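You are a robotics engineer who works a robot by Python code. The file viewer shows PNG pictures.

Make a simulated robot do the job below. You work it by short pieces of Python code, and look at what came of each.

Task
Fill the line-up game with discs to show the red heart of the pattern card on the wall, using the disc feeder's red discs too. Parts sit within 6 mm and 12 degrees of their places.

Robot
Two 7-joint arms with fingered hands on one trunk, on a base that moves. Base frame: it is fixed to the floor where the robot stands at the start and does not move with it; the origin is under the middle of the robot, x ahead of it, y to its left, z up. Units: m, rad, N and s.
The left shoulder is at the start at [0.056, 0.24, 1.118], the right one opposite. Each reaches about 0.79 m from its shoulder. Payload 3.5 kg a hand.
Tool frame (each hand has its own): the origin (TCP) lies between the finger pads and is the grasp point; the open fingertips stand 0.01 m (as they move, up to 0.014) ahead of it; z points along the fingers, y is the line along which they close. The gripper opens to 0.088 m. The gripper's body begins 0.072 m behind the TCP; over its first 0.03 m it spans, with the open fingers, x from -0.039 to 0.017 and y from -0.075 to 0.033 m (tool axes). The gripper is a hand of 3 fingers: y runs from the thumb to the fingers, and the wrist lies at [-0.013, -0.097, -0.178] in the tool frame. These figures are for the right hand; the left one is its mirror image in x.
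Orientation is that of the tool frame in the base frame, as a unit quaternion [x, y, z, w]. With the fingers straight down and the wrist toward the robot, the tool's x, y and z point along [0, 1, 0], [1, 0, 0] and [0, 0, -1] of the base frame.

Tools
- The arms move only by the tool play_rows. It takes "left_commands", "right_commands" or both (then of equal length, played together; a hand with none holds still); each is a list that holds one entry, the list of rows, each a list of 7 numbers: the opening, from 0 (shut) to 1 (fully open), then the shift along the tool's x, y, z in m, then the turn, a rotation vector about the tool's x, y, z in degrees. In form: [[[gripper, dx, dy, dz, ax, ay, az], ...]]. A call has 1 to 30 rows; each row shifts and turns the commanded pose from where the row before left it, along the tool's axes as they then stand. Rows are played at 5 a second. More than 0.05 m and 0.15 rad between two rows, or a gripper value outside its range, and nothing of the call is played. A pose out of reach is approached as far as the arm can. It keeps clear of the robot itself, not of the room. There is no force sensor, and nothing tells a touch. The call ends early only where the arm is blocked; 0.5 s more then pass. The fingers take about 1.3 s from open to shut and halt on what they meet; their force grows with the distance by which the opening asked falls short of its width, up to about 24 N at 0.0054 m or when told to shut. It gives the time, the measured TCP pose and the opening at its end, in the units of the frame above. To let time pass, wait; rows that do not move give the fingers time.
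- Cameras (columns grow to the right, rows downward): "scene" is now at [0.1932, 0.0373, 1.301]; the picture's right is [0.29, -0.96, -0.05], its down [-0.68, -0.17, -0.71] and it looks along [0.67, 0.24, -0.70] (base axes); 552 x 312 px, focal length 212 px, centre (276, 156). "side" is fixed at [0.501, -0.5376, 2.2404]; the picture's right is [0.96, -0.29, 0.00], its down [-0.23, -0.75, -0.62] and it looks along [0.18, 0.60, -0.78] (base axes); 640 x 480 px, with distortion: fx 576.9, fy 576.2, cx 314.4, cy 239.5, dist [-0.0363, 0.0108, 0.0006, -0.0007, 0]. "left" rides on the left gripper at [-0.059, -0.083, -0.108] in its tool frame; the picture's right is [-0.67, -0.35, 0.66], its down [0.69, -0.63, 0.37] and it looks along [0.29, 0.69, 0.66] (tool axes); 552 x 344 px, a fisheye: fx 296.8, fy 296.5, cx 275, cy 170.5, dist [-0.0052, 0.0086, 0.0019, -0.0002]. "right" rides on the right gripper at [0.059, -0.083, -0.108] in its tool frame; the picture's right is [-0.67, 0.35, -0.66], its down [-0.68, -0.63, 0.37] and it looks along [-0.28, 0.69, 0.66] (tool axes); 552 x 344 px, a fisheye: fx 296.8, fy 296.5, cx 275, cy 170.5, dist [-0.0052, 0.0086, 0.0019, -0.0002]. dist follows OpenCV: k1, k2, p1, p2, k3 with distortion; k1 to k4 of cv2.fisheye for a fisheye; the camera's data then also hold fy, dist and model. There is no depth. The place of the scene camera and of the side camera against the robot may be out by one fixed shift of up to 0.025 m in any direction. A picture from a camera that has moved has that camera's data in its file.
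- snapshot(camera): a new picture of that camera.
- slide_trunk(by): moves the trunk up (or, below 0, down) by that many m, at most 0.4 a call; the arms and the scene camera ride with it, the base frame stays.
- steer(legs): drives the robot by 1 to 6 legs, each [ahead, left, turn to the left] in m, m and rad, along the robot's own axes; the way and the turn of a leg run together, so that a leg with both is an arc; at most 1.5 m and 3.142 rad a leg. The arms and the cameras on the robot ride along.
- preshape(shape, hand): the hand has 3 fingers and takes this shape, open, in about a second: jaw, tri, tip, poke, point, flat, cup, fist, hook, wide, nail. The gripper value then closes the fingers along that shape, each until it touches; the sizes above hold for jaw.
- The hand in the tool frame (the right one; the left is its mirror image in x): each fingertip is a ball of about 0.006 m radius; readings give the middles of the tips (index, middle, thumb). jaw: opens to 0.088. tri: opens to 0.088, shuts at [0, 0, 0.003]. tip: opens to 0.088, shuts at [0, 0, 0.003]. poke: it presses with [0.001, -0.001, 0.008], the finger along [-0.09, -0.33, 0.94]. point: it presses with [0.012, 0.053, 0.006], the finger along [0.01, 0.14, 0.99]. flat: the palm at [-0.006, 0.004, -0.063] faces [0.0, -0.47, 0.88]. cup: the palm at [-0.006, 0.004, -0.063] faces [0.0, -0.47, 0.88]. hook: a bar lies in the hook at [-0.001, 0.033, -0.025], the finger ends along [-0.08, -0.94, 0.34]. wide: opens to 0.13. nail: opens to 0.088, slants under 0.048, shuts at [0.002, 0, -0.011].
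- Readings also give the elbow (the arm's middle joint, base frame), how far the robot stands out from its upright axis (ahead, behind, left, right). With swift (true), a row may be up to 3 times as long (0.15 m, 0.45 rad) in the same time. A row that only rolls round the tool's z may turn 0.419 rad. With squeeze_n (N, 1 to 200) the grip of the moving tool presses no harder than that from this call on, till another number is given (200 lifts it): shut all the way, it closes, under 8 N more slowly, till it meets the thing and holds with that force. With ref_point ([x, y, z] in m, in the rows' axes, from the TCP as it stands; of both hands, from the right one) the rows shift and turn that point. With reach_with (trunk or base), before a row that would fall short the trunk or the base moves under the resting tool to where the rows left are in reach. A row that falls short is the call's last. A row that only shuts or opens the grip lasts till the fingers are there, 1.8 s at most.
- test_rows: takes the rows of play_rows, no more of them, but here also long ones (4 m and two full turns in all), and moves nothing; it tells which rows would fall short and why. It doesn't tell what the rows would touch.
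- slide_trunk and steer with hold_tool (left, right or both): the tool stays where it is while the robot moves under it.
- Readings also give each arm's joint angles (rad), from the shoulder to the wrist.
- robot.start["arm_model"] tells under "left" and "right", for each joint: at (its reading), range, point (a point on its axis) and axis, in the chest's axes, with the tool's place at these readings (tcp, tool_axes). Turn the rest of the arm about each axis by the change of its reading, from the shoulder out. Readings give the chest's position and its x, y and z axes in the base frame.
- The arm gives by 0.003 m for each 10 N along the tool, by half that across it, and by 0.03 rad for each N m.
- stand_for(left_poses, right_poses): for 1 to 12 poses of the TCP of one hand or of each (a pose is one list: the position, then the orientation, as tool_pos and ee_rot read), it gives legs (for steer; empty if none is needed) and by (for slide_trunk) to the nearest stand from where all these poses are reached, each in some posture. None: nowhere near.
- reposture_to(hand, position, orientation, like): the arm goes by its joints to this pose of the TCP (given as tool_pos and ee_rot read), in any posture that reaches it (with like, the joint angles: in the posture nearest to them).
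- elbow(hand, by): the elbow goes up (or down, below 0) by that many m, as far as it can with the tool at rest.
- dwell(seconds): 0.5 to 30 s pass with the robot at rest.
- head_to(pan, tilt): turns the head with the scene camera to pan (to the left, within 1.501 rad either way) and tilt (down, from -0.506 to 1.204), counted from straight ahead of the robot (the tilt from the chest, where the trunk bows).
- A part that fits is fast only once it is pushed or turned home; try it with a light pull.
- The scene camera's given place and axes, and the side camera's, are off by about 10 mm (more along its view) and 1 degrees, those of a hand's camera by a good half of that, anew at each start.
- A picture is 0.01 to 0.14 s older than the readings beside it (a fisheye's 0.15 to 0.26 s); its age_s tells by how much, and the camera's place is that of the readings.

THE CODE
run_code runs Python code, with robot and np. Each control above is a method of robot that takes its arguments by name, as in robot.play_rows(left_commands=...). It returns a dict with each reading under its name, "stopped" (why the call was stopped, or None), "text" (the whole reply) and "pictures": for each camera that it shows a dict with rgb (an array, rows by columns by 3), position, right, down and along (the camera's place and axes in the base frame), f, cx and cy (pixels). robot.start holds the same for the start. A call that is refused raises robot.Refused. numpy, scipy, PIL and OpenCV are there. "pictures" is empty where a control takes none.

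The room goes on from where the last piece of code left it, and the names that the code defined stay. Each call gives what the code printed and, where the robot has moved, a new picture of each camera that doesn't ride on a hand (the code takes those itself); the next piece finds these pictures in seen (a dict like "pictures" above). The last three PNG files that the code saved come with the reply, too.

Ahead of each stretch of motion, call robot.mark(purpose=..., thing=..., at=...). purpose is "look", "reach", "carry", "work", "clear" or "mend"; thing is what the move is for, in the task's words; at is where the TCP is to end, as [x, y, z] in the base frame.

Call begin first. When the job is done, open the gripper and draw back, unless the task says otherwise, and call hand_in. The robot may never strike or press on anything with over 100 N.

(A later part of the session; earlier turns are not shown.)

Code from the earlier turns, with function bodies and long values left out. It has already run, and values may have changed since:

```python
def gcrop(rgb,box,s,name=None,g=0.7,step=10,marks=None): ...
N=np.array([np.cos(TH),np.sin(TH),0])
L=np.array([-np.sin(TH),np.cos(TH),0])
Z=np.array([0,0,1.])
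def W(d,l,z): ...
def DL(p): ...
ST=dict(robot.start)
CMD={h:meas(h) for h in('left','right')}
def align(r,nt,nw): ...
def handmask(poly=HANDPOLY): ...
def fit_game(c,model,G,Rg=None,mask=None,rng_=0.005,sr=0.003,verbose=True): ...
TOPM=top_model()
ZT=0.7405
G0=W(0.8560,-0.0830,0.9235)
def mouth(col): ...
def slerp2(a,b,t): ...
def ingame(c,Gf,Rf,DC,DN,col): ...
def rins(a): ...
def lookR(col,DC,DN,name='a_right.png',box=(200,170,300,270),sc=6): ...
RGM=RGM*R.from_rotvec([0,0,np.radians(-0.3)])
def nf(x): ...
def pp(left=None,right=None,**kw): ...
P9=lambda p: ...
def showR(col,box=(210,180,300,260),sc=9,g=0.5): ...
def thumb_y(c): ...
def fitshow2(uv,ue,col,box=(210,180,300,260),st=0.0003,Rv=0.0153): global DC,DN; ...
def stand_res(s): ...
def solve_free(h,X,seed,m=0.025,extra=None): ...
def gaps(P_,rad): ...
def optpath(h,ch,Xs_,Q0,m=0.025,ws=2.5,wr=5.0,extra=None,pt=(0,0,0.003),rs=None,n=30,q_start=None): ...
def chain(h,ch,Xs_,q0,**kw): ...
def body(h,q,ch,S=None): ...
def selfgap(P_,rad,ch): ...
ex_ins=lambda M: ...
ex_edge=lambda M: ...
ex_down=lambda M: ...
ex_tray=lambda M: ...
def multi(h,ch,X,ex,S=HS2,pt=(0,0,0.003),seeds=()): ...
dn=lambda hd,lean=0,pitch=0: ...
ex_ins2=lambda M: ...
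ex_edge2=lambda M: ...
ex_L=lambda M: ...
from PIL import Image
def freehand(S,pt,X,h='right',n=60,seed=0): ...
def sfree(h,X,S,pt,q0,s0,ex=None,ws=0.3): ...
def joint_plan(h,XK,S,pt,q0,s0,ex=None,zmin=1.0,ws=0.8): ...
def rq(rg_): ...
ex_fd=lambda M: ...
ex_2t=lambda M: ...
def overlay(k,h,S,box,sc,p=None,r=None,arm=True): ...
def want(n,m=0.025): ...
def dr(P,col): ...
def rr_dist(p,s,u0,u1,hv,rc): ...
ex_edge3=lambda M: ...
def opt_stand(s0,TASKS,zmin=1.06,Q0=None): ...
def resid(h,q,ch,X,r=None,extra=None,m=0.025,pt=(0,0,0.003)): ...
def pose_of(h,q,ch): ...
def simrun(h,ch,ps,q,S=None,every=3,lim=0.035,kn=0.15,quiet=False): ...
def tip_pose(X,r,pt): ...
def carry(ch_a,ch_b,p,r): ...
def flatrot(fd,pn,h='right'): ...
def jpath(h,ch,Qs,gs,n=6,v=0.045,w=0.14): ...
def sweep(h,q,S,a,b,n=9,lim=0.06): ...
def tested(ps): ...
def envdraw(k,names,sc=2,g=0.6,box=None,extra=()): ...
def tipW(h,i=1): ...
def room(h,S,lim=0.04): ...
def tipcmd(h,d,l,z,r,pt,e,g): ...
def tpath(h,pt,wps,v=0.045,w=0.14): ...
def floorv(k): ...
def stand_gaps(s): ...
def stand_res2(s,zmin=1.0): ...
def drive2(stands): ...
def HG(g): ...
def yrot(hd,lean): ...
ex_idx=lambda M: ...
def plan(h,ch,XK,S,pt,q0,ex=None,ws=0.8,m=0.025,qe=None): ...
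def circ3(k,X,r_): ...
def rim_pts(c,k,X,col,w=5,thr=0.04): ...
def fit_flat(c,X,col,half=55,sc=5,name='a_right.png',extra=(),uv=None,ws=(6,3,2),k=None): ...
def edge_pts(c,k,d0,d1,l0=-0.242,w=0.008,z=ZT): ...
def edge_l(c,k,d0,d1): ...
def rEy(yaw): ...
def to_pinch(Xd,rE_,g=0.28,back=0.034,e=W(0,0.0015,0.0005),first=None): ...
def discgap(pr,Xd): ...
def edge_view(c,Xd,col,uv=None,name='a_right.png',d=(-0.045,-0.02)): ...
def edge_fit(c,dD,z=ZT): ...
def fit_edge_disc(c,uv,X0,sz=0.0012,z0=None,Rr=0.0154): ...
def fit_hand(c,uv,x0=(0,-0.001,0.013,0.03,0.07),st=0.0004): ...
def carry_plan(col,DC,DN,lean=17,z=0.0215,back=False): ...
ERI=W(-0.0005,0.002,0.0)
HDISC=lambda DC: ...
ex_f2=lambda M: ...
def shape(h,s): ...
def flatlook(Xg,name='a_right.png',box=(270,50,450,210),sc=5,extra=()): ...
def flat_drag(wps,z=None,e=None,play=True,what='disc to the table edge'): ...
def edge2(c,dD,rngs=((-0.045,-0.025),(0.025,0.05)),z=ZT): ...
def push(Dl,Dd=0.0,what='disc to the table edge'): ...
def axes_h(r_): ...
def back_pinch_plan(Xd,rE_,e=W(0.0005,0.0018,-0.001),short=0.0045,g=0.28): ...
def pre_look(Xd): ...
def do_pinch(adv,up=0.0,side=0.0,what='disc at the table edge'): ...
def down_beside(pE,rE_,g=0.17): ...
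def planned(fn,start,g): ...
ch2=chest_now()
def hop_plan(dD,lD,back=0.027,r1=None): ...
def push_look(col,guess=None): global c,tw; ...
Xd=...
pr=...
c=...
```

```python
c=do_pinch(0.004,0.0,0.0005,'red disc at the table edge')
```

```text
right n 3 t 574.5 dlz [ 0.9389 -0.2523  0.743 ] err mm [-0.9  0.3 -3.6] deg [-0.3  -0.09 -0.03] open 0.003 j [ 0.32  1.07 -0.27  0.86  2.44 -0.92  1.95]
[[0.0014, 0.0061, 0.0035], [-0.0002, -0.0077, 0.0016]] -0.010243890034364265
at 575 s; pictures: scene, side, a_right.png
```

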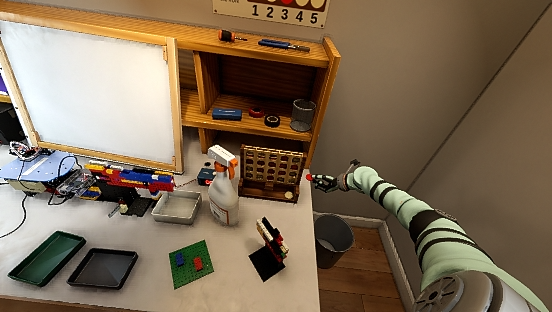

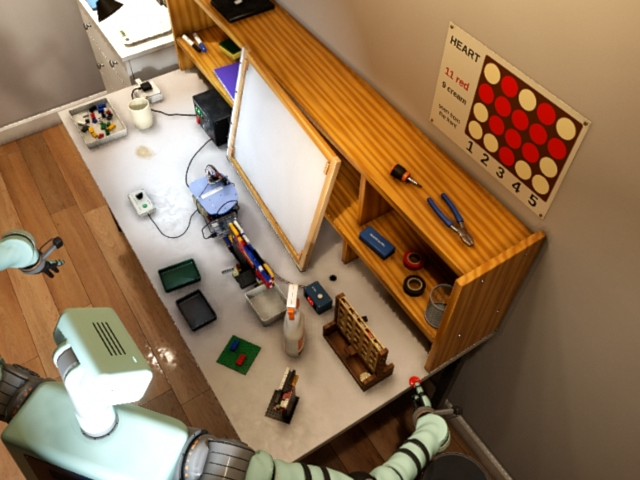

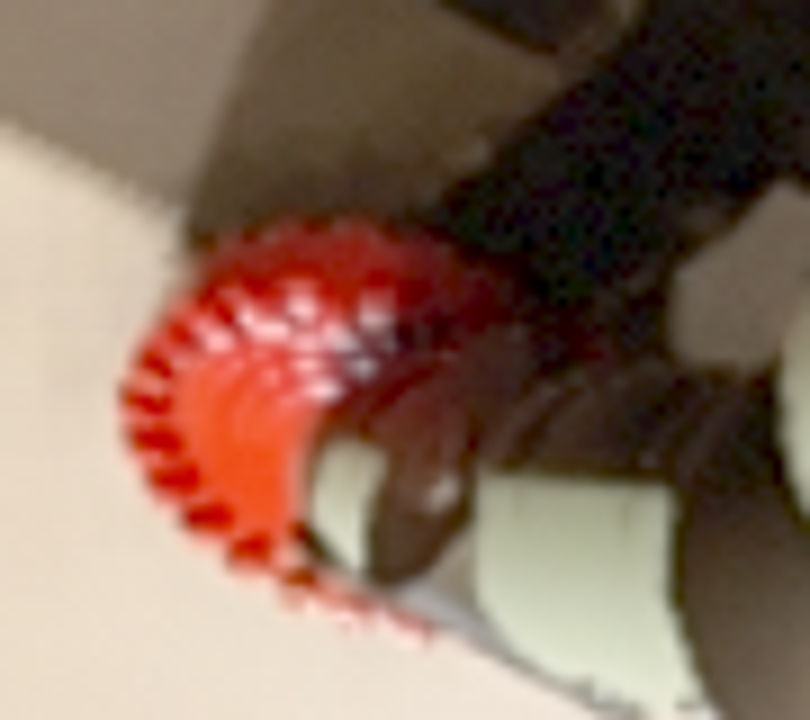

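```python
DC=np.array([-0.0015,-0.0015,0.0115]); DN=nf([0,0,0,0.025,0.11]); col=2
def carry2(col,lean,prof,z=0.0205,dm=0.89):
    rI=align(rins(lean),DN,RGM.apply([1,0,0])); p0,r0=CMD['right']; C0=p0+r0.apply(DC); m=mouth(col); d0=DL(C0)[0]; l=DL(m)[1]; S_=lambda t:slerp2(r0,rI,t)
    w=[(C0+0.012*Z-0.0025*L,r0,0.0,0.008),(W(d0-0.006,-0.232,0.80),S_(prof[0]),0.0),(W(0.925,-0.228,0.90),S_(prof[1]),0.0),(W(dm,-0.21,0.972),S_(prof[2]),0.0),(W(0.865,l-0.04,0.972),S_(prof[3]),0.0),(m+(z+0.012)*Z-ERI,rI,0.0,0.03),(m+z*Z-ERI,rI,0.0,0.012)]
    pr=tpath('right',DC,w); return pr+pr[-1:]*2
ERI=W(0.0,0.0015,-0.0012)
for lean in(12,20,30):
  for prof in((0.06,0.3,0.62,0.9),(0.02,0.08,0.2,0.6),(0.3,0.8,1,1)):
    pr=carry2(col,lean,prof); print(lean,prof,len(pr),end=' '); Q=simrun('right',ch2,pr,ST['right_joint angles'],HDISC(DC),quiet=True,kn=0.03,lim=0.028); print('    ',Q[-1].round(2),np.array(Q)[:,1].max().round(2))
```

```text
12 (0.06, 0.3, 0.62, 0.9) 21 least room {'grid': (0, 0, 20)}
     [ 0.96  1.23 -0.64  1.82  1.24 -1.74  2.05] 1.8
12 (0.02, 0.08, 0.2, 0.6) 23 least room {'grid': (0, 0, 22)}
     [ 1.01  1.28 -0.73  1.82  1.25 -1.69  2.07] 1.83
12 (0.3, 0.8, 1, 1) 26 least room {'grid': (0, 0, 25)}
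     [ 0.94  1.21 -0.6   1.82  1.24 -1.76  2.04] 1.79
20 (0.06, 0.3, 0.62, 0.9) 21 least room {'grid': (0, 0, 18)}
     [ 0.86  1.28 -0.57  1.86  1.18 -1.57  2.06] 1.88
20 (0.02, 0.08, 0.2, 0.6) 23 least room {'grid': (0, 0, 21)}
     [ 0.91  1.32 -0.66  1.87  1.18 -1.51  2.09] 1.84
20 (0.3, 0.8, 1, 1) 25 least room {'grid': (0, 0, 24)}
     [ 0.82  1.24 -0.51  1.86  1.17 -1.6   2.04] 1.89
30 (0.06, 0.3, 0.62, 0.9) 20 least room {'grid': (0, 0, 19)}
     [-0.88  2.46  0.61  1.78  0.91 -0.61  2.66] 2.48
30 (0.02, 0.08, 0.2, 0.6) 22 least room {'grid': (0, 0, 19)}
     [ 0.78  1.38 -0.59  1.91  1.08 -1.28  2.13] 1.85
30 (0.3, 0.8, 1, 1) 24 least room {'grid': (0, 0, 22)}
     [ 0.7   1.29 -0.44  1.9   1.08 -1.36  2.07] 2.04
at 575 s; pictures: none, as the robot has not moved
```

```python
pr=carry2(col,20,(0.06,0.3,0.62,0.9))
for kn in(0.0,0.05): Q=simrun('right',ch2,pr,ST['right_joint angles'],HDISC(DC),every=2,kn=kn,lim=0.028)
print(np.round(ST['right_joint angles'],2),DL(ch2[0]))
```

```text
0 tcp [ 0.94  -0.255  0.752] q [ 0.32  1.08 -0.27  0.87  2.45 -0.92  1.95] elbow [ 0.59 -0.44  0.98] 
2 tcp [ 0.934 -0.243  0.809] q [ 0.25  1.27 -0.3   1.14  2.36 -0.83  2.05] elbow [ 0.59 -0.47  1.02] 
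4 tcp [ 0.929 -0.241  0.867] q [ 0.21  1.45 -0.29  1.3   2.27 -0.82  2.05] elbow [ 0.6  -0.49  1.07] 
6 tcp [ 0.924 -0.238  0.911] q [ 0.2   1.59 -0.27  1.41  2.19 -0.83  2.01] elbow [ 0.6  -0.49  1.12] 
8 tcp [ 0.912 -0.233  0.95 ] q [ 0.15  1.74 -0.23  1.52  2.12 -0.82  1.96] elbow [ 0.59 -0.49  1.16] 
10 tcp [ 0.897 -0.223  0.977] q [ 0.09  1.89 -0.2   1.63  2.03 -0.76  1.9 ] elbow [ 0.59 -0.49  1.2 ] 
12 tcp [ 0.885 -0.197  0.981] q [ 0.21  1.8  -0.18  1.74  1.72 -0.93  2.01] elbow [ 0.59 -0.49  1.18] 
14 tcp [ 0.874 -0.132  0.982] q [ 0.6   1.55 -0.35  1.83  1.46 -1.31  2.12] elbow [ 0.63 -0.46  1.12] 
16 tcp [ 0.861 -0.069  0.979] q [ 0.84  1.36 -0.51  1.86  1.3  -1.55  2.11] elbow [ 0.65 -0.41  1.09] 
18 tcp [ 0.856 -0.05   0.957] q [ 0.86  1.28 -0.57  1.86  1.18 -1.56  2.06] elbow [ 0.66 -0.39  1.07] 
20 tcp [ 0.856 -0.05   0.957] q [ 0.86  1.28 -0.57  1.86  1.18 -1.56  2.06] elbow [ 0.66 -0.39  1.07] 
least room {'grid': (0, 0, 20)}
0 tcp [ 0.94  -0.255  0.752] q [ 0.32  1.07 -0.25  0.87  2.42 -0.93  1.96] elbow [ 0.59 -0.44  0.97] 
2 tcp [ 0.934 -0.243  0.809] q [ 0.23  1.24 -0.24  1.14  2.3  -0.86  2.08] elbow [ 0.59 -0.47  1.01] 
4 tcp [ 0.929 -0.241  0.867] q [ 0.19  1.41 -0.21  1.3   2.21 -0.87  2.1 ] elbow [ 0.6  -0.49  1.06] 
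6 tcp [ 0.924 -0.238  0.911] q [ 0.16  1.54 -0.17  1.41  2.13 -0.9   2.06] elbow [ 0.6 -0.5  1.1] 
8 tcp [ 0.912 -0.233  0.95 ] q [ 0.1   1.67 -0.11  1.52  2.05 -0.9   2.01] elbow [ 0.59 -0.5   1.14] 
10 tcp [ 0.897 -0.223  0.977] q [-0.01  1.81 -0.02  1.63  1.96 -0.86  1.96] elbow [ 0.59 -0.5   1.18] 
12 tcp [ 0.885 -0.197  0.981] q [ 0.22  1.81 -0.19  1.74  1.72 -0.92  2.01] elbow [ 0.59 -0.49  1.18] 
14 tcp [ 0.874 -0.132  0.982] q [ 0.6   1.55 -0.35  1.83  1.46 -1.31  2.12] elbow [ 0.63 -0.46  1.12] 
16 tcp [ 0.861 -0.069  0.979] q [ 0.84  1.36 -0.51  1.86  1.3  -1.55  2.11] elbow [ 0.65 -0.41  1.09] 
18 tcp [ 0.856 -0.05   0.957] q [ 0.86  1.28 -0.57  1.86  1.18 -1.57  2.06] elbow [ 0.66 -0.39  1.07] 
20 tcp [ 0.856 -0.05   0.957] q [ 0.86  1.27 -0.56  1.86  1.18 -1.57  2.06] elbow [ 0.66 -0.39  1.07] 
least room {'grid': (0, 0, 18)}
[ 0.32  1.07 -0.27  0.86  2.44 -0.92  1.95] [ 0.1866 -0.1319  1.1263]
at 575 s; pictures: none, as the robot has not moved
```

```python
pr=carry2(col,14,(0.06,0.3,0.62,0.9))
if tested({'right':pr}):
    robot.mark(purpose='carry',thing='red disc to column 2',at=[float(a) for a in pr[-1][0]])
    pp(right=pr,squeeze_n=6); cr,Gf,Rf,p=lookR(col,DC,DN,name=None); showR(col,g=0.45); print(cr['tips'][[0,2]].tolist(),thumb_y(cr))
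```

```text
right n 21 t 579.6 dlz [ 0.8555 -0.0482  0.9546] err mm [-0.8  0.7 -2.2] deg [ 0.16  0.01 -0.14] open 0.0009 j [ 0.93  1.26 -0.62  1.85  1.24 -1.69  2.06]
game fit: off mm [ 1.  -1.4 -1.4] rot deg [ 0.   -0.    0.02] n 277 rms 0.35
disc vs mouth mm [-1.9  0.6 20.9] yaw,tilt deg [ 0.2 -0.1]
tips in game [[5.6, 0.7, 29.2], [-10.0, 0.3, 29.1]]
[[0.0008, 0.0068, 0.0043], [0.0, -0.0087, 0.0027]] -0.008484023408924655
at 580 s; pictures: scene, side, a_right.png
```

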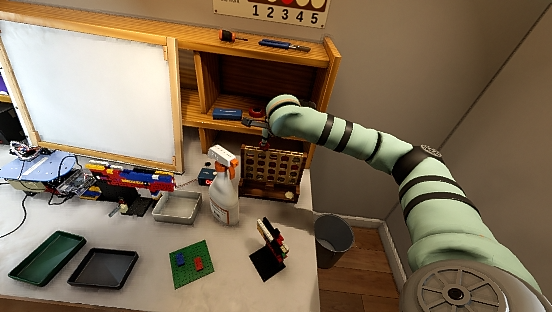

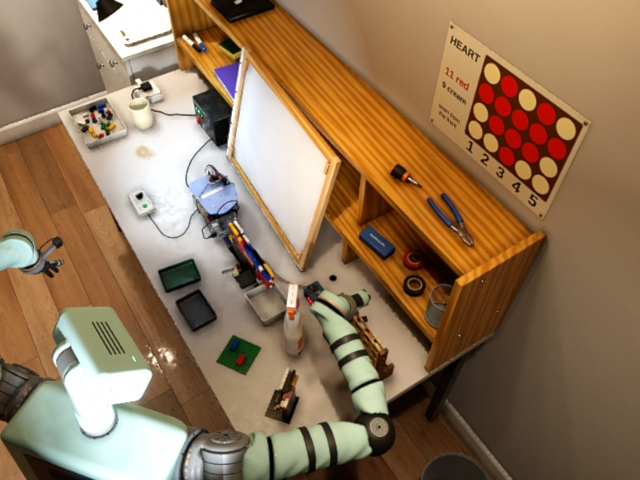

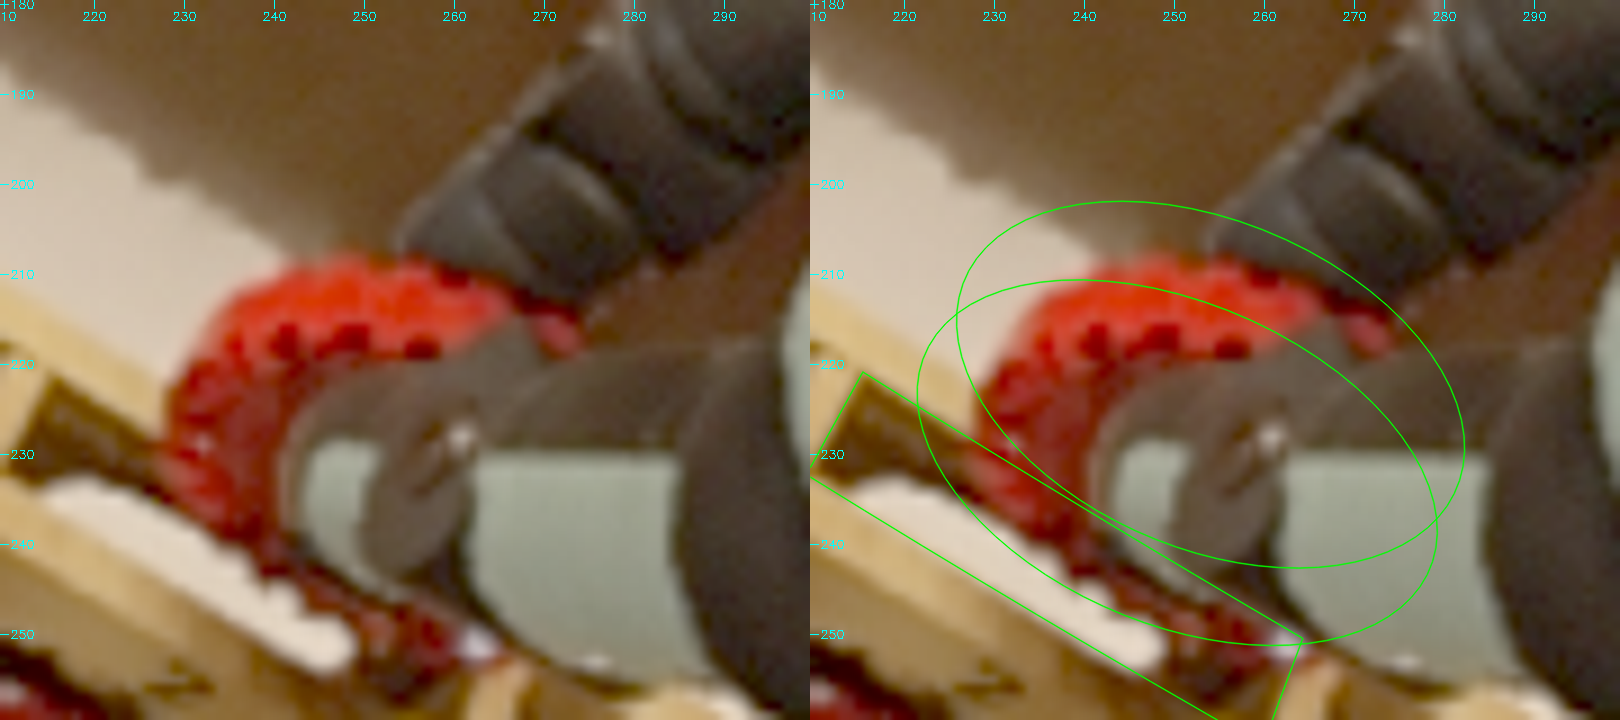

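```python
DC=np.array([-0.006,-0.0015,0.011])
fitshow2(P9([(160,455),(164,405),(195,345),(235,298),(285,265),(345,252),(420,256),(170,490),(200,530),(235,552),(300,603),(360,648),(440,675),(495,682)]),P9([(232,345),(285,325),(355,324),(425,337)]),col,box=(215,190,305,270))
```

```text
thumb y -8.5 mid -1.2
0.0156 [-5.6 -1.6 11. ] [0.013 0.998 0.064] 10.5 [ 0.6  0.3  0.1 -0.8 -0.5 -0.2  0.1  0.8  0.3 -1.  -1.   0.3  0.3  0.   0.1  0.3  0.5  0.7  0. ]
disc vs mouth mm [-2.2 -3.5 20.4] yaw,tilt deg [-1.1  2.3]
lowest points [array([ 1.5, -3.8,  4.9]), array([-4.7, -3.7,  4.7])]
0.0153 [-5.3 -1.8 11. ] [0.004 0.997 0.073] 10.8 [ 0.6  0.3  0.2 -0.8 -0.5 -0.2  0.1  0.8  0.3 -1.  -1.1  0.2  0.3  0.2  0.2  0.3  0.5  0.7 -0. ]
disc vs mouth mm [-2.4 -3.2 20.5] yaw,tilt deg [-1.5  1.6]
lowest points [array([ 1.2, -3.5,  5. ]), array([-5. , -3.4,  4.8])]
tips in game [[5.6, 0.7, 29.2], [-10.0, 0.3, 29.1]]
at 580 s; pictures: a_right.png
```

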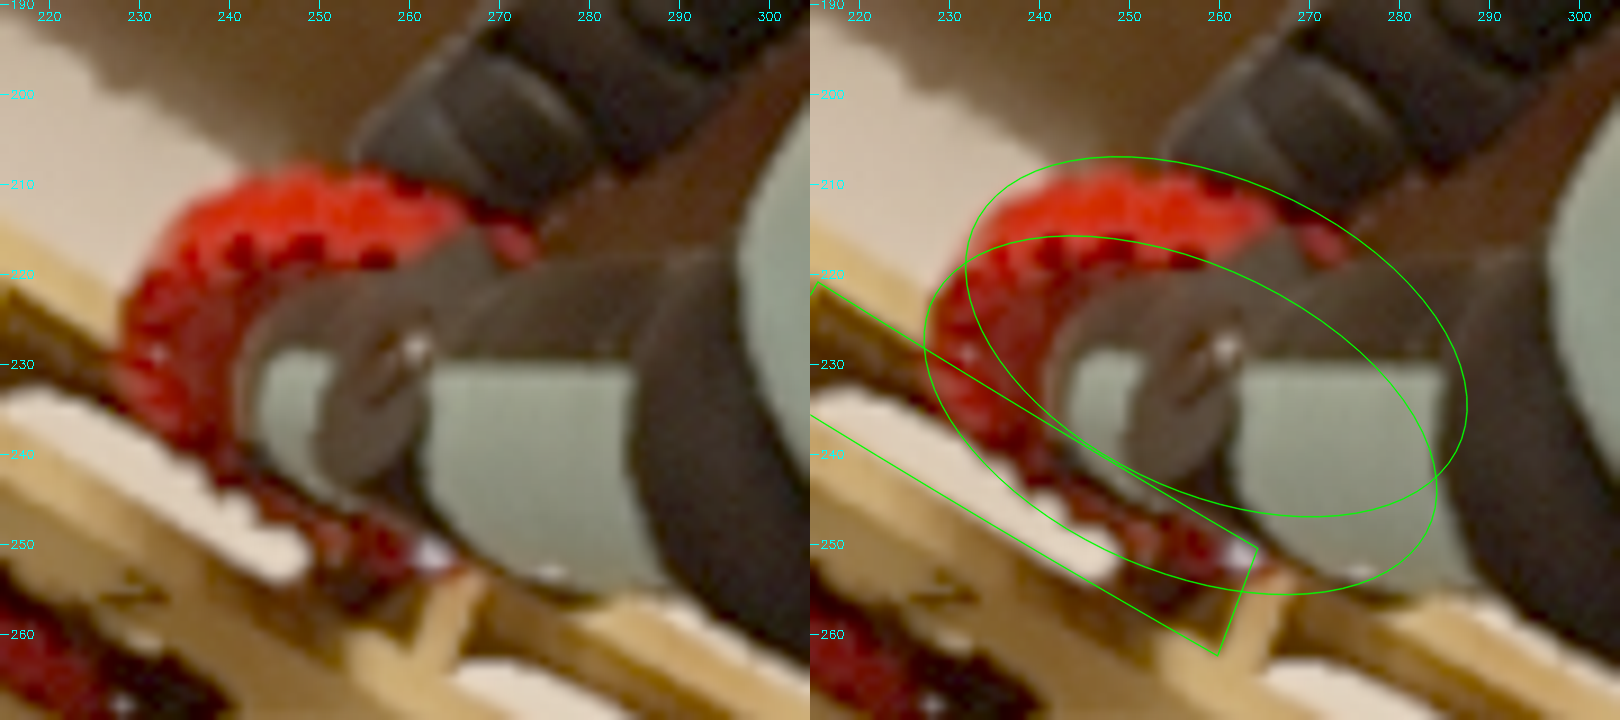

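```python
import inspect
p,n=ingame(cr,Gf,Rf,DC,DN,col); p0,r0=CMD['right']; print(p*1000,n)
q=p0+0.0004*N-0.92*p[1]*L; d=p[2]-0.0128; cp=cr
robot.mark(purpose='carry',thing='red disc into column 2',at=[float(a) for a in q-d*Z])
pp(right=[(q,r0,0.0)]+[(q-a*d*Z,r0,0.0) for a in(0.4,1,1,1)])
cr,Gf,Rf,p=lookR(col,DC,DN,name=None); print(cr['tips'][[0,2]].tolist(),thumb_y(cr)); box=(210,180,300,260)
Image.fromarray(np.hstack([gcrop(c['rgb'],box,9,None,g=0.5) for c in(cp,cr)])).save('a_right.png')
```

```text
disc vs mouth mm [-2.4 -3.2 20.5] yaw,tilt deg [-1.5  1.6]
[-2.3518 -3.1655 20.4976] [ 0.9992 -0.0265  0.0282]
right n 5 t 580.7 dlz [ 0.8558 -0.0438  0.9469] err mm [-0.9  2.2 -2.2] deg [0.14 0.01 0.02] open 0.0034 j [ 0.93  1.25 -0.63  1.84  1.22 -1.68  2.06]
game fit: off mm [-0.6  1.2 -1.3] rot deg [ 0.08 -0.   -0.09] n 267 rms 0.35
disc vs mouth mm [-0.6 -1.4 12.6] yaw,tilt deg [-1.6  1.6]
[[0.001, 0.0056, 0.0026], [0.0, -0.009, 0.0018]] -0.008934424242424245
at 581 s; pictures: scene, side, a_right.png
```

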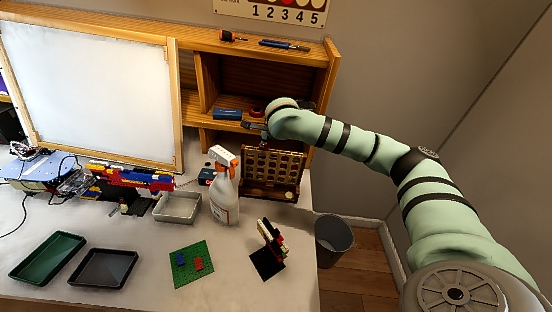

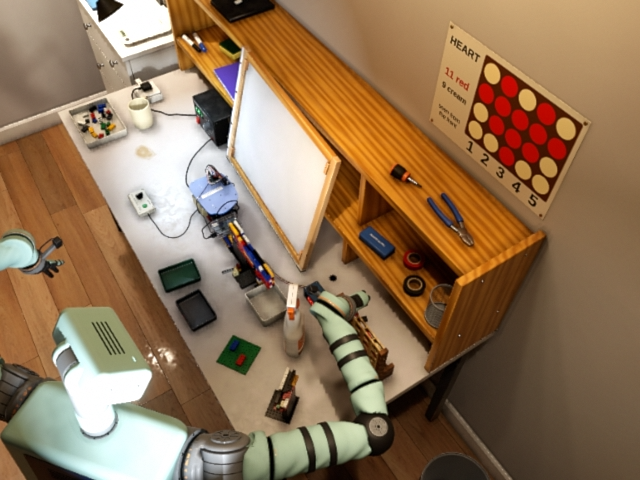

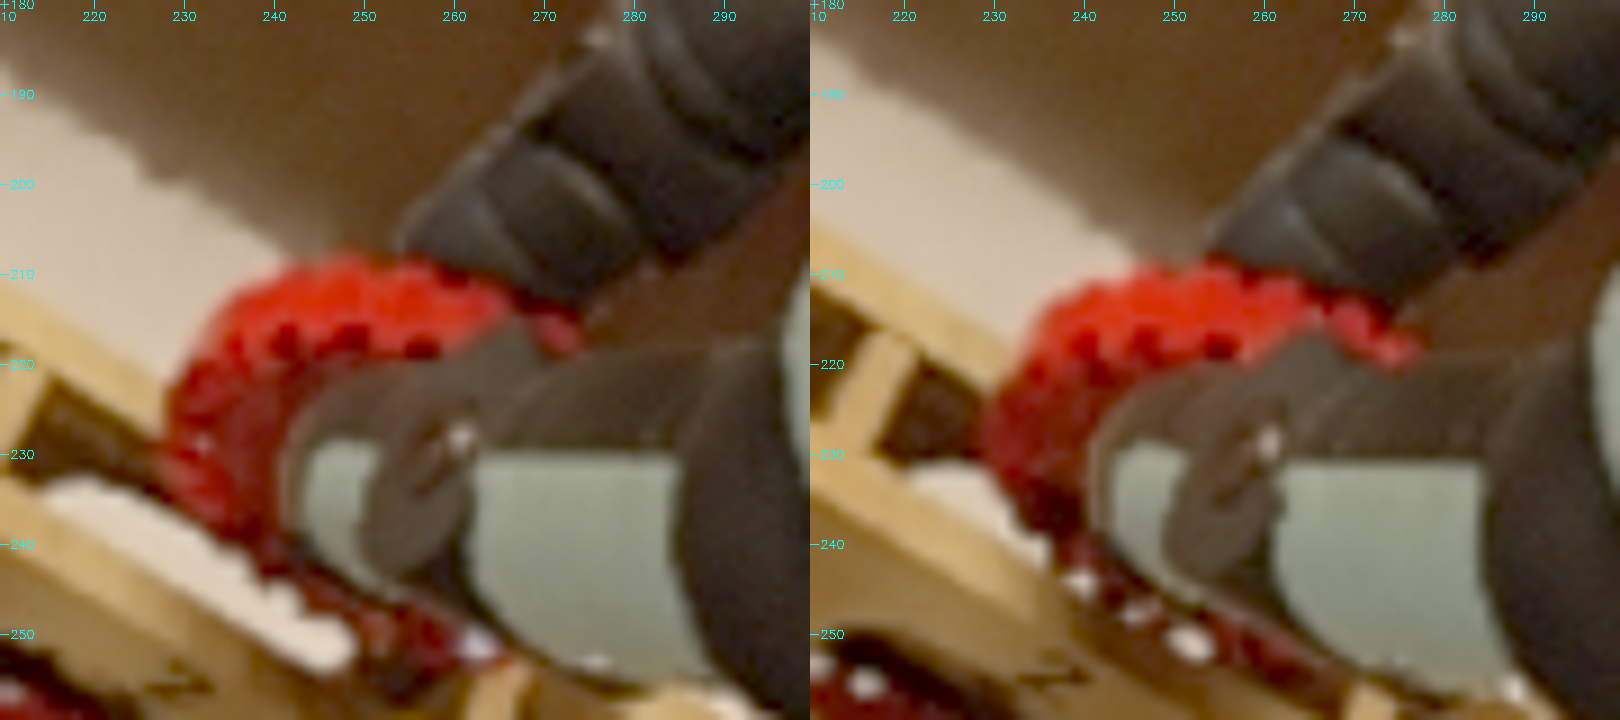

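```python
print(DL(cp['tp']),DL(cr['tp']),DL(CMD['right'][0]))
cr,Gf,Rf,p=lookR(col,DC,DN,name=None); showR(col)
Image.fromarray(gcrop(cr['rgb'],(150,150,330,300),6,None,g=0.5)).save('b.png')
```

```text
[ 0.8555 -0.0482  0.9546] [ 0.8558 -0.0438  0.9469] [ 0.8567 -0.046   0.9491]
game fit: off mm [-0.6  1.2 -1.3] rot deg [ 0.07 -0.   -0.11] n 270 rms 0.34
disc vs mouth mm [-0.6 -1.4 12.6] yaw,tilt deg [-1.5  1.6]
tips in game [[6.0, 2.3, 23.0], [-8.7, 1.9, 22.1]]
at 584 s; pictures: a_right.png, b.png
```

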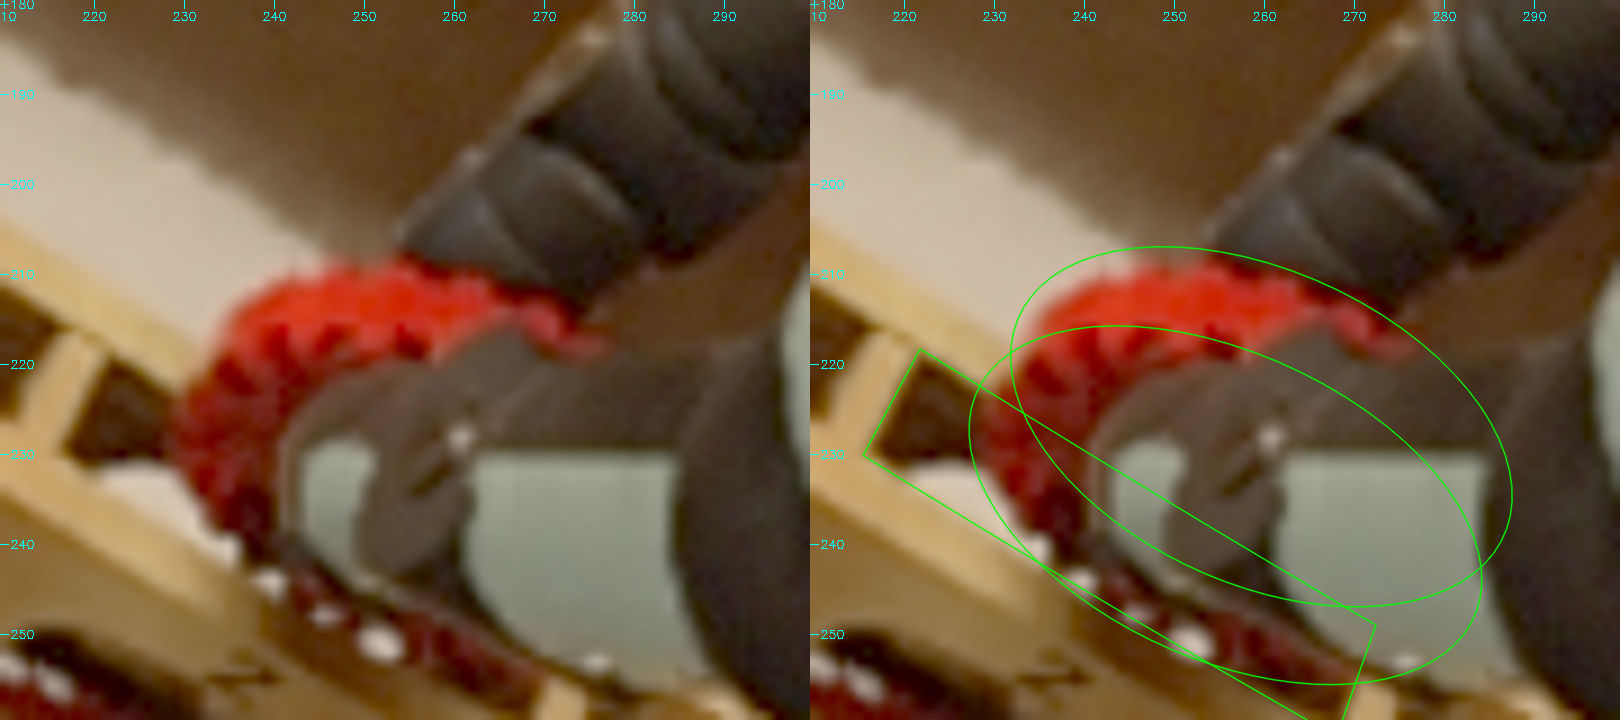

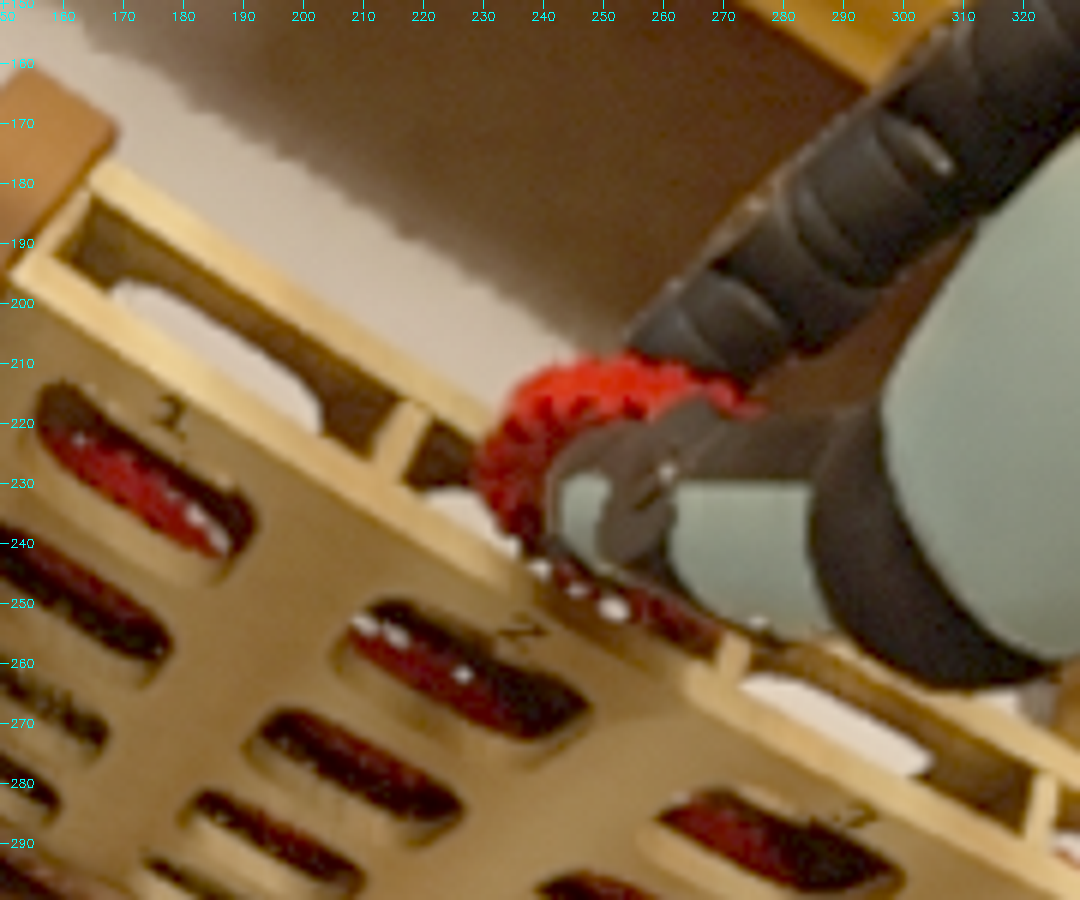

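```python
Gp,Rp,_=fit_game(cp,TOPM,G0,mask=handmask()); ingame(cp,Gp,Rp,DC,DN,col)
print(DL(Gp),DL(Gf), cp.get('age_s'),cr.get('age_s'))
box=(220,200,290,265)
Image.fromarray(np.hstack([gcrop(c['rgb'],box,12,None,g=0.45,step=5) for c in(cp,cr)])).save('a_right.png')
Image.fromarray(np.hstack([gcrop(c['rgb'],(120,140,340,320),4,None,g=0.6) for c in(cp,cr)])).save('b.png')
print(cp['tips'],cr['tips'])
```

```text
game fit: off mm [ 1.  -1.4 -1.4] rot deg [ 0.   -0.    0.02] n 277 rms 0.35
disc vs mouth mm [-2.4 -3.2 20.5] yaw,tilt deg [-1.5  1.6]
[ 0.857  -0.0844  0.9221] [ 0.8554 -0.0818  0.9222] 0.233 0.222
[[ 0.0008  0.0068  0.0043]
 [-0.0067 -0.0025 -0.0449]
 [ 0.     -0.0087  0.0027]] [[ 0.001   0.0056  0.0026]
 [-0.0067 -0.0025 -0.0449]
 [ 0.     -0.009   0.0018]]
at 584 s; pictures: a_right.png, b.png
```

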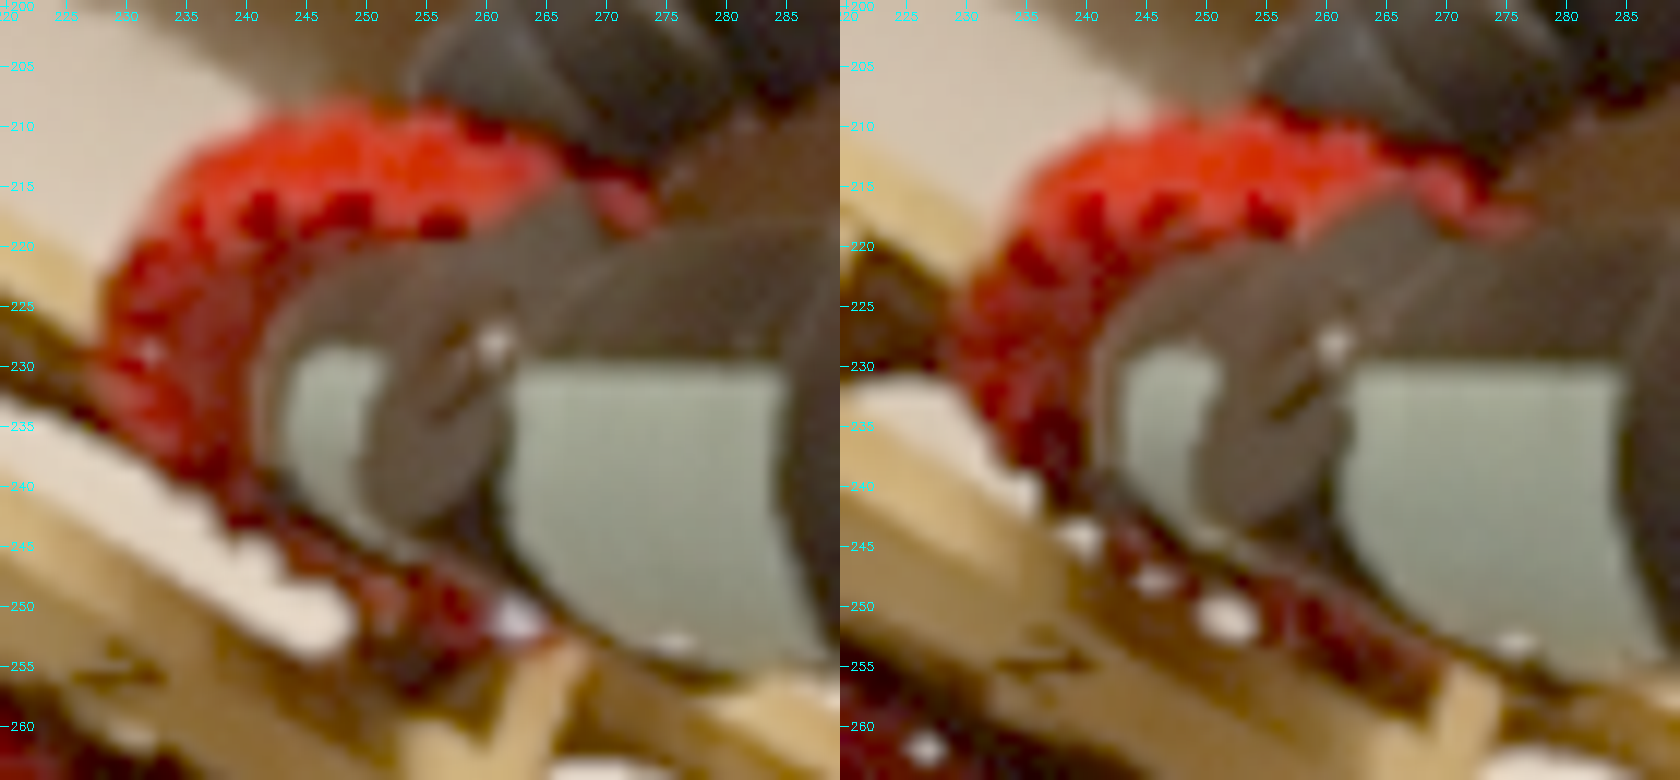

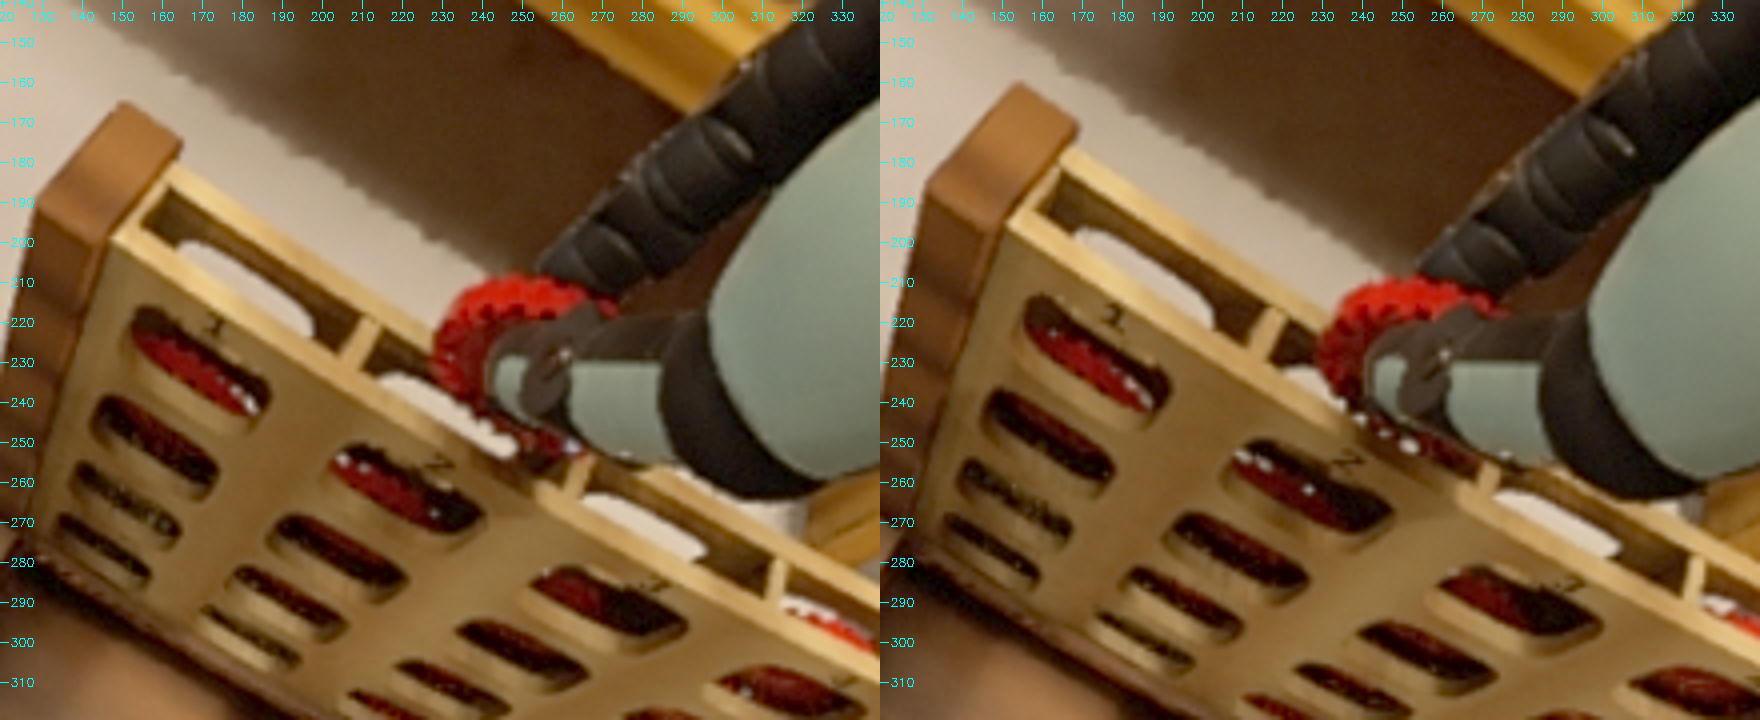

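```python
P12=lambda p:(np.array(p,float)-[840,0])/12+np.array([220,200])-0.5
DC_0,DN_0=DC.copy(),DN.copy()
fitshow2(P12([(1160,110),(1100,133),(1050,168),(1015,220),(985,270),(955,320),(950,360),(965,410),(1000,468),(1060,515),(1125,552),(1190,590),(1270,100),(1350,118),(1470,165),(1535,215)]),P12([(1040,240),(1090,222),(1160,208),(1270,215)]),col)
```

```text
thumb y -8.5 mid -1.4
0.0156 [-6.3 -1.3 10.2] [0.076 0.995 0.059] 13.3 [-0.  -0.6 -0.9 -0.8 -0.2  0.5  0.7  0.6  0.7 -0.1 -0.8 -0.6  0.7  0.4  0.1 -0.8  0.1  0.2  0.5  0.7  0.1]
disc vs mouth mm [-0.2 -2.6 13.1] yaw,tilt deg [2.3 3.3]
lowest points [array([ 3.8, -2.8, -2.2]), array([-2.4, -3. , -2.6])]
0.0153 [-5.9 -1.4 10.1] [0.079 0.994 0.072] 12.2 [-0.1 -0.6 -0.9 -0.8 -0.2  0.6  0.7  0.6  0.6 -0.1 -0.8 -0.5  0.7  0.4  0.1 -0.8  0.1  0.2  0.5  0.6  0.1]
disc vs mouth mm [-0.4 -2.2 13.3] yaw,tilt deg [2.6 2.7]
lowest points [array([ 3.5, -2.5, -2.1]), array([-2.7, -2.7, -2.4])]
tips in game [[6.0, 2.3, 23.0], [-8.7, 1.9, 22.1]]
at 584 s; pictures: a_right.png
```

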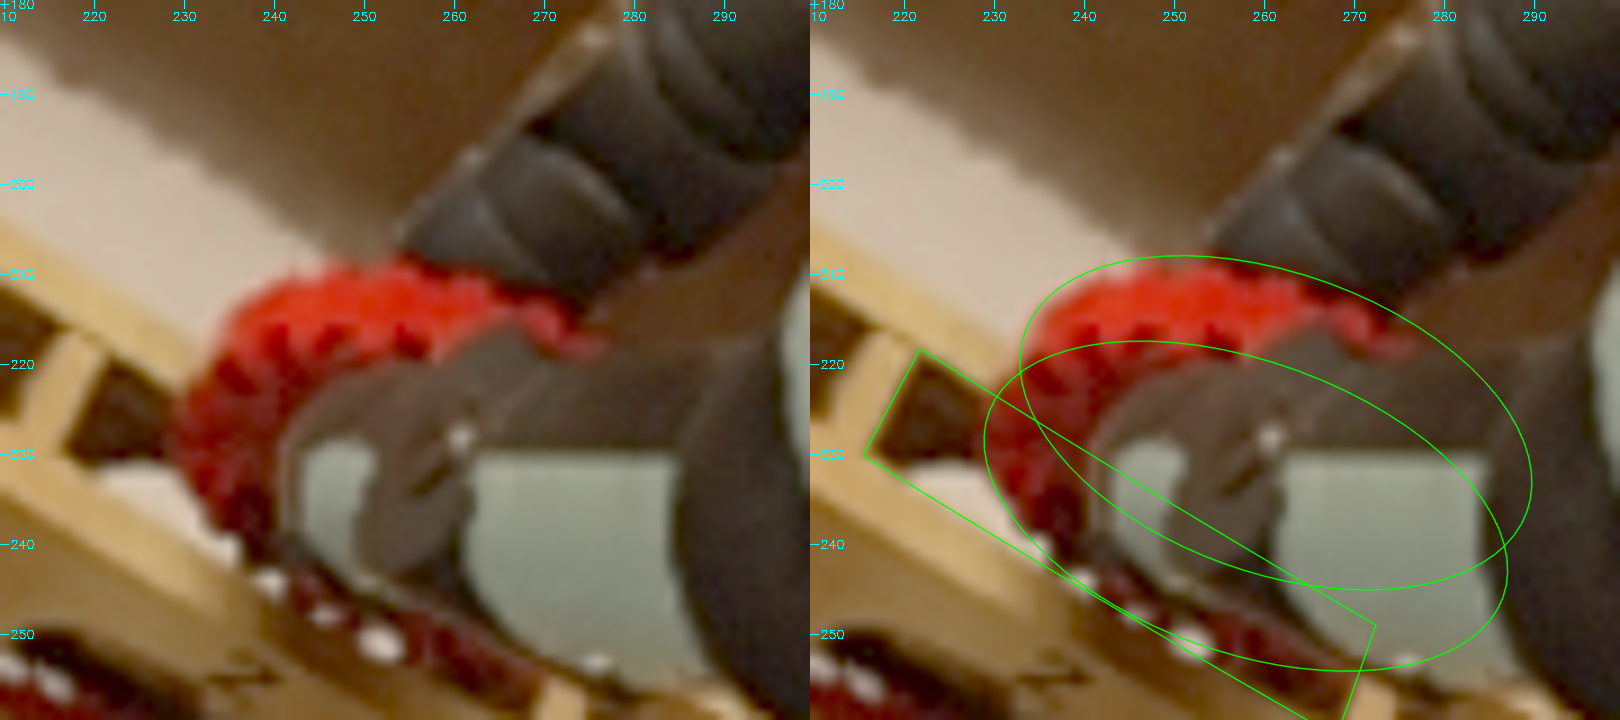

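```python
p0,r0=CMD['right']; q=p0-0.0015*N+0.0014*L+0.001*Z; cp=cr
robot.mark(purpose='mend',thing='red disc into column 2',at=[float(a) for a in q])
pp(right=[(q,r0,0.0)]*3)
cr,Gf,Rf,p=lookR(col,DC,DN,name=None); print(cr['tips'][[0,2]].tolist(),thumb_y(cr)); box=(220,200,290,265)
Image.fromarray(np.hstack([gcrop(c['rgb'],box,12,None,g=0.45,step=5) for c in(cp,cr)])).save('a_right.png')
```

```text
right n 3 t 584.4 dlz [ 0.8532 -0.0441  0.9489] err mm [-2.   0.4 -1.2] deg [ 0.09 -0.08 -0.15] open 0.0022 j [ 0.93  1.25 -0.63  1.84  1.22 -1.69  2.06]
game fit: off mm [-1.3 -0.8 -0.3] rot deg [-0.01 -0.    0.04] n 254 rms 0.34
disc vs mouth mm [-2.1 -0.6 14.3] yaw,tilt deg [2.6 2.7]
[[0.0021, 0.0073, 0.0037], [-0.0002, -0.0075, 0.0029]] -0.008216715542521996
at 585 s; pictures: scene, side, a_right.png
```

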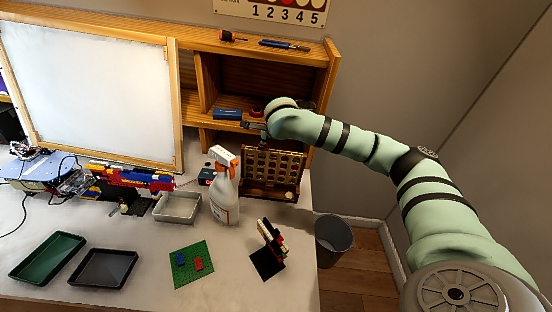

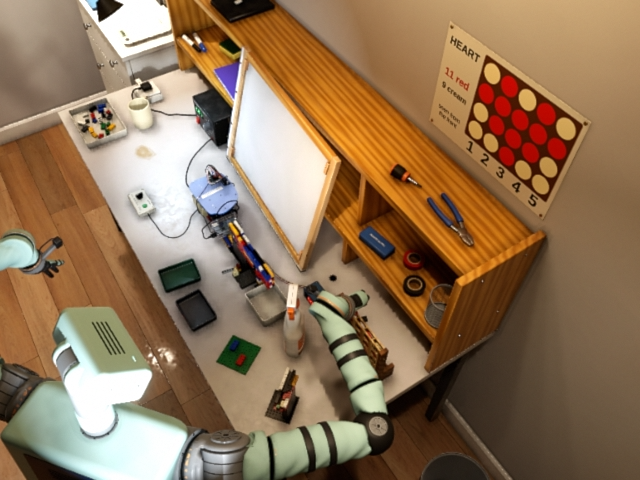

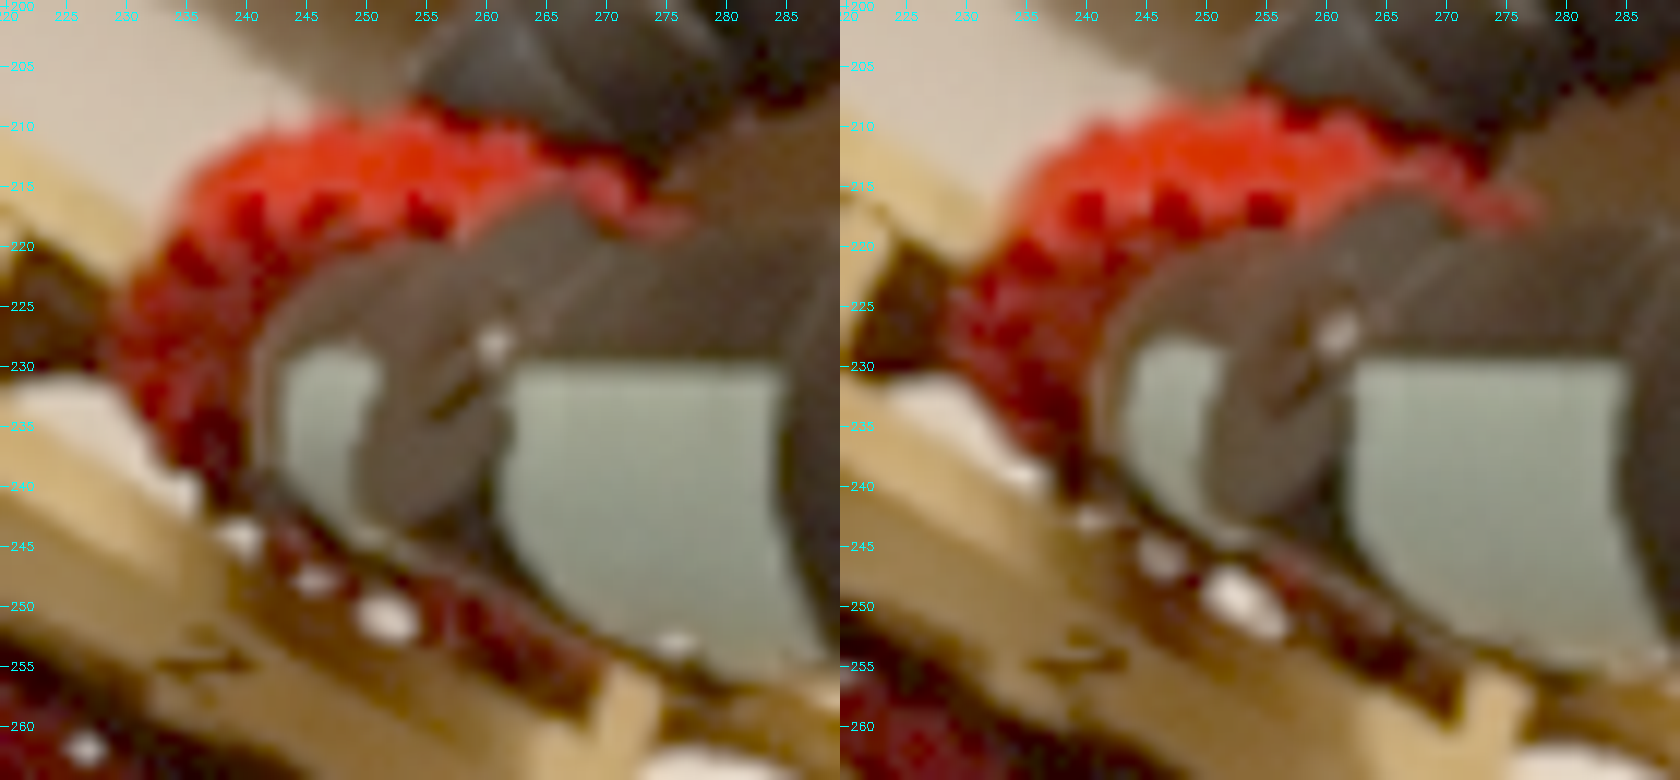

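```python
p0,r0=CMD['right']; q=p0+0.0026*N+0.0003*Z; cp=cr; c_p3=cr
robot.mark(purpose='mend',thing='red disc into column 2',at=[float(a) for a in q])
pp(right=[(q,r0,0.0)]*3)
cr,Gf,Rf,p=lookR(col,DC,DN,name=None); print(cr['tips'][[0,2]].tolist(),thumb_y(cr)); box=(220,200,290,265)
Image.fromarray(np.hstack([gcrop(c['rgb'],box,12,None,g=0.45,step=5) for c in(cp,cr)])).save('a_right.png')
```

```text
right n 3 t 585.5 dlz [ 0.8564 -0.0441  0.9492] err mm [-1.4  0.5 -1.2] deg [ 0.07 -0.08  0.01] open 0.0022 j [ 0.94  1.25 -0.63  1.83  1.22 -1.68  2.06]
game fit: off mm [-0.  -0.6 -0.4] rot deg [ 0.03 -0.   -0.06] n 266 rms 0.33
disc vs mouth mm [-0.3 -0.7 14.8] yaw,tilt deg [2.6 2.7]
[[0.0021, 0.0073, 0.0037], [-0.0002, -0.0075, 0.0029]] -0.00820503516174402
at 586 s; pictures: scene, side, a_right.png
```

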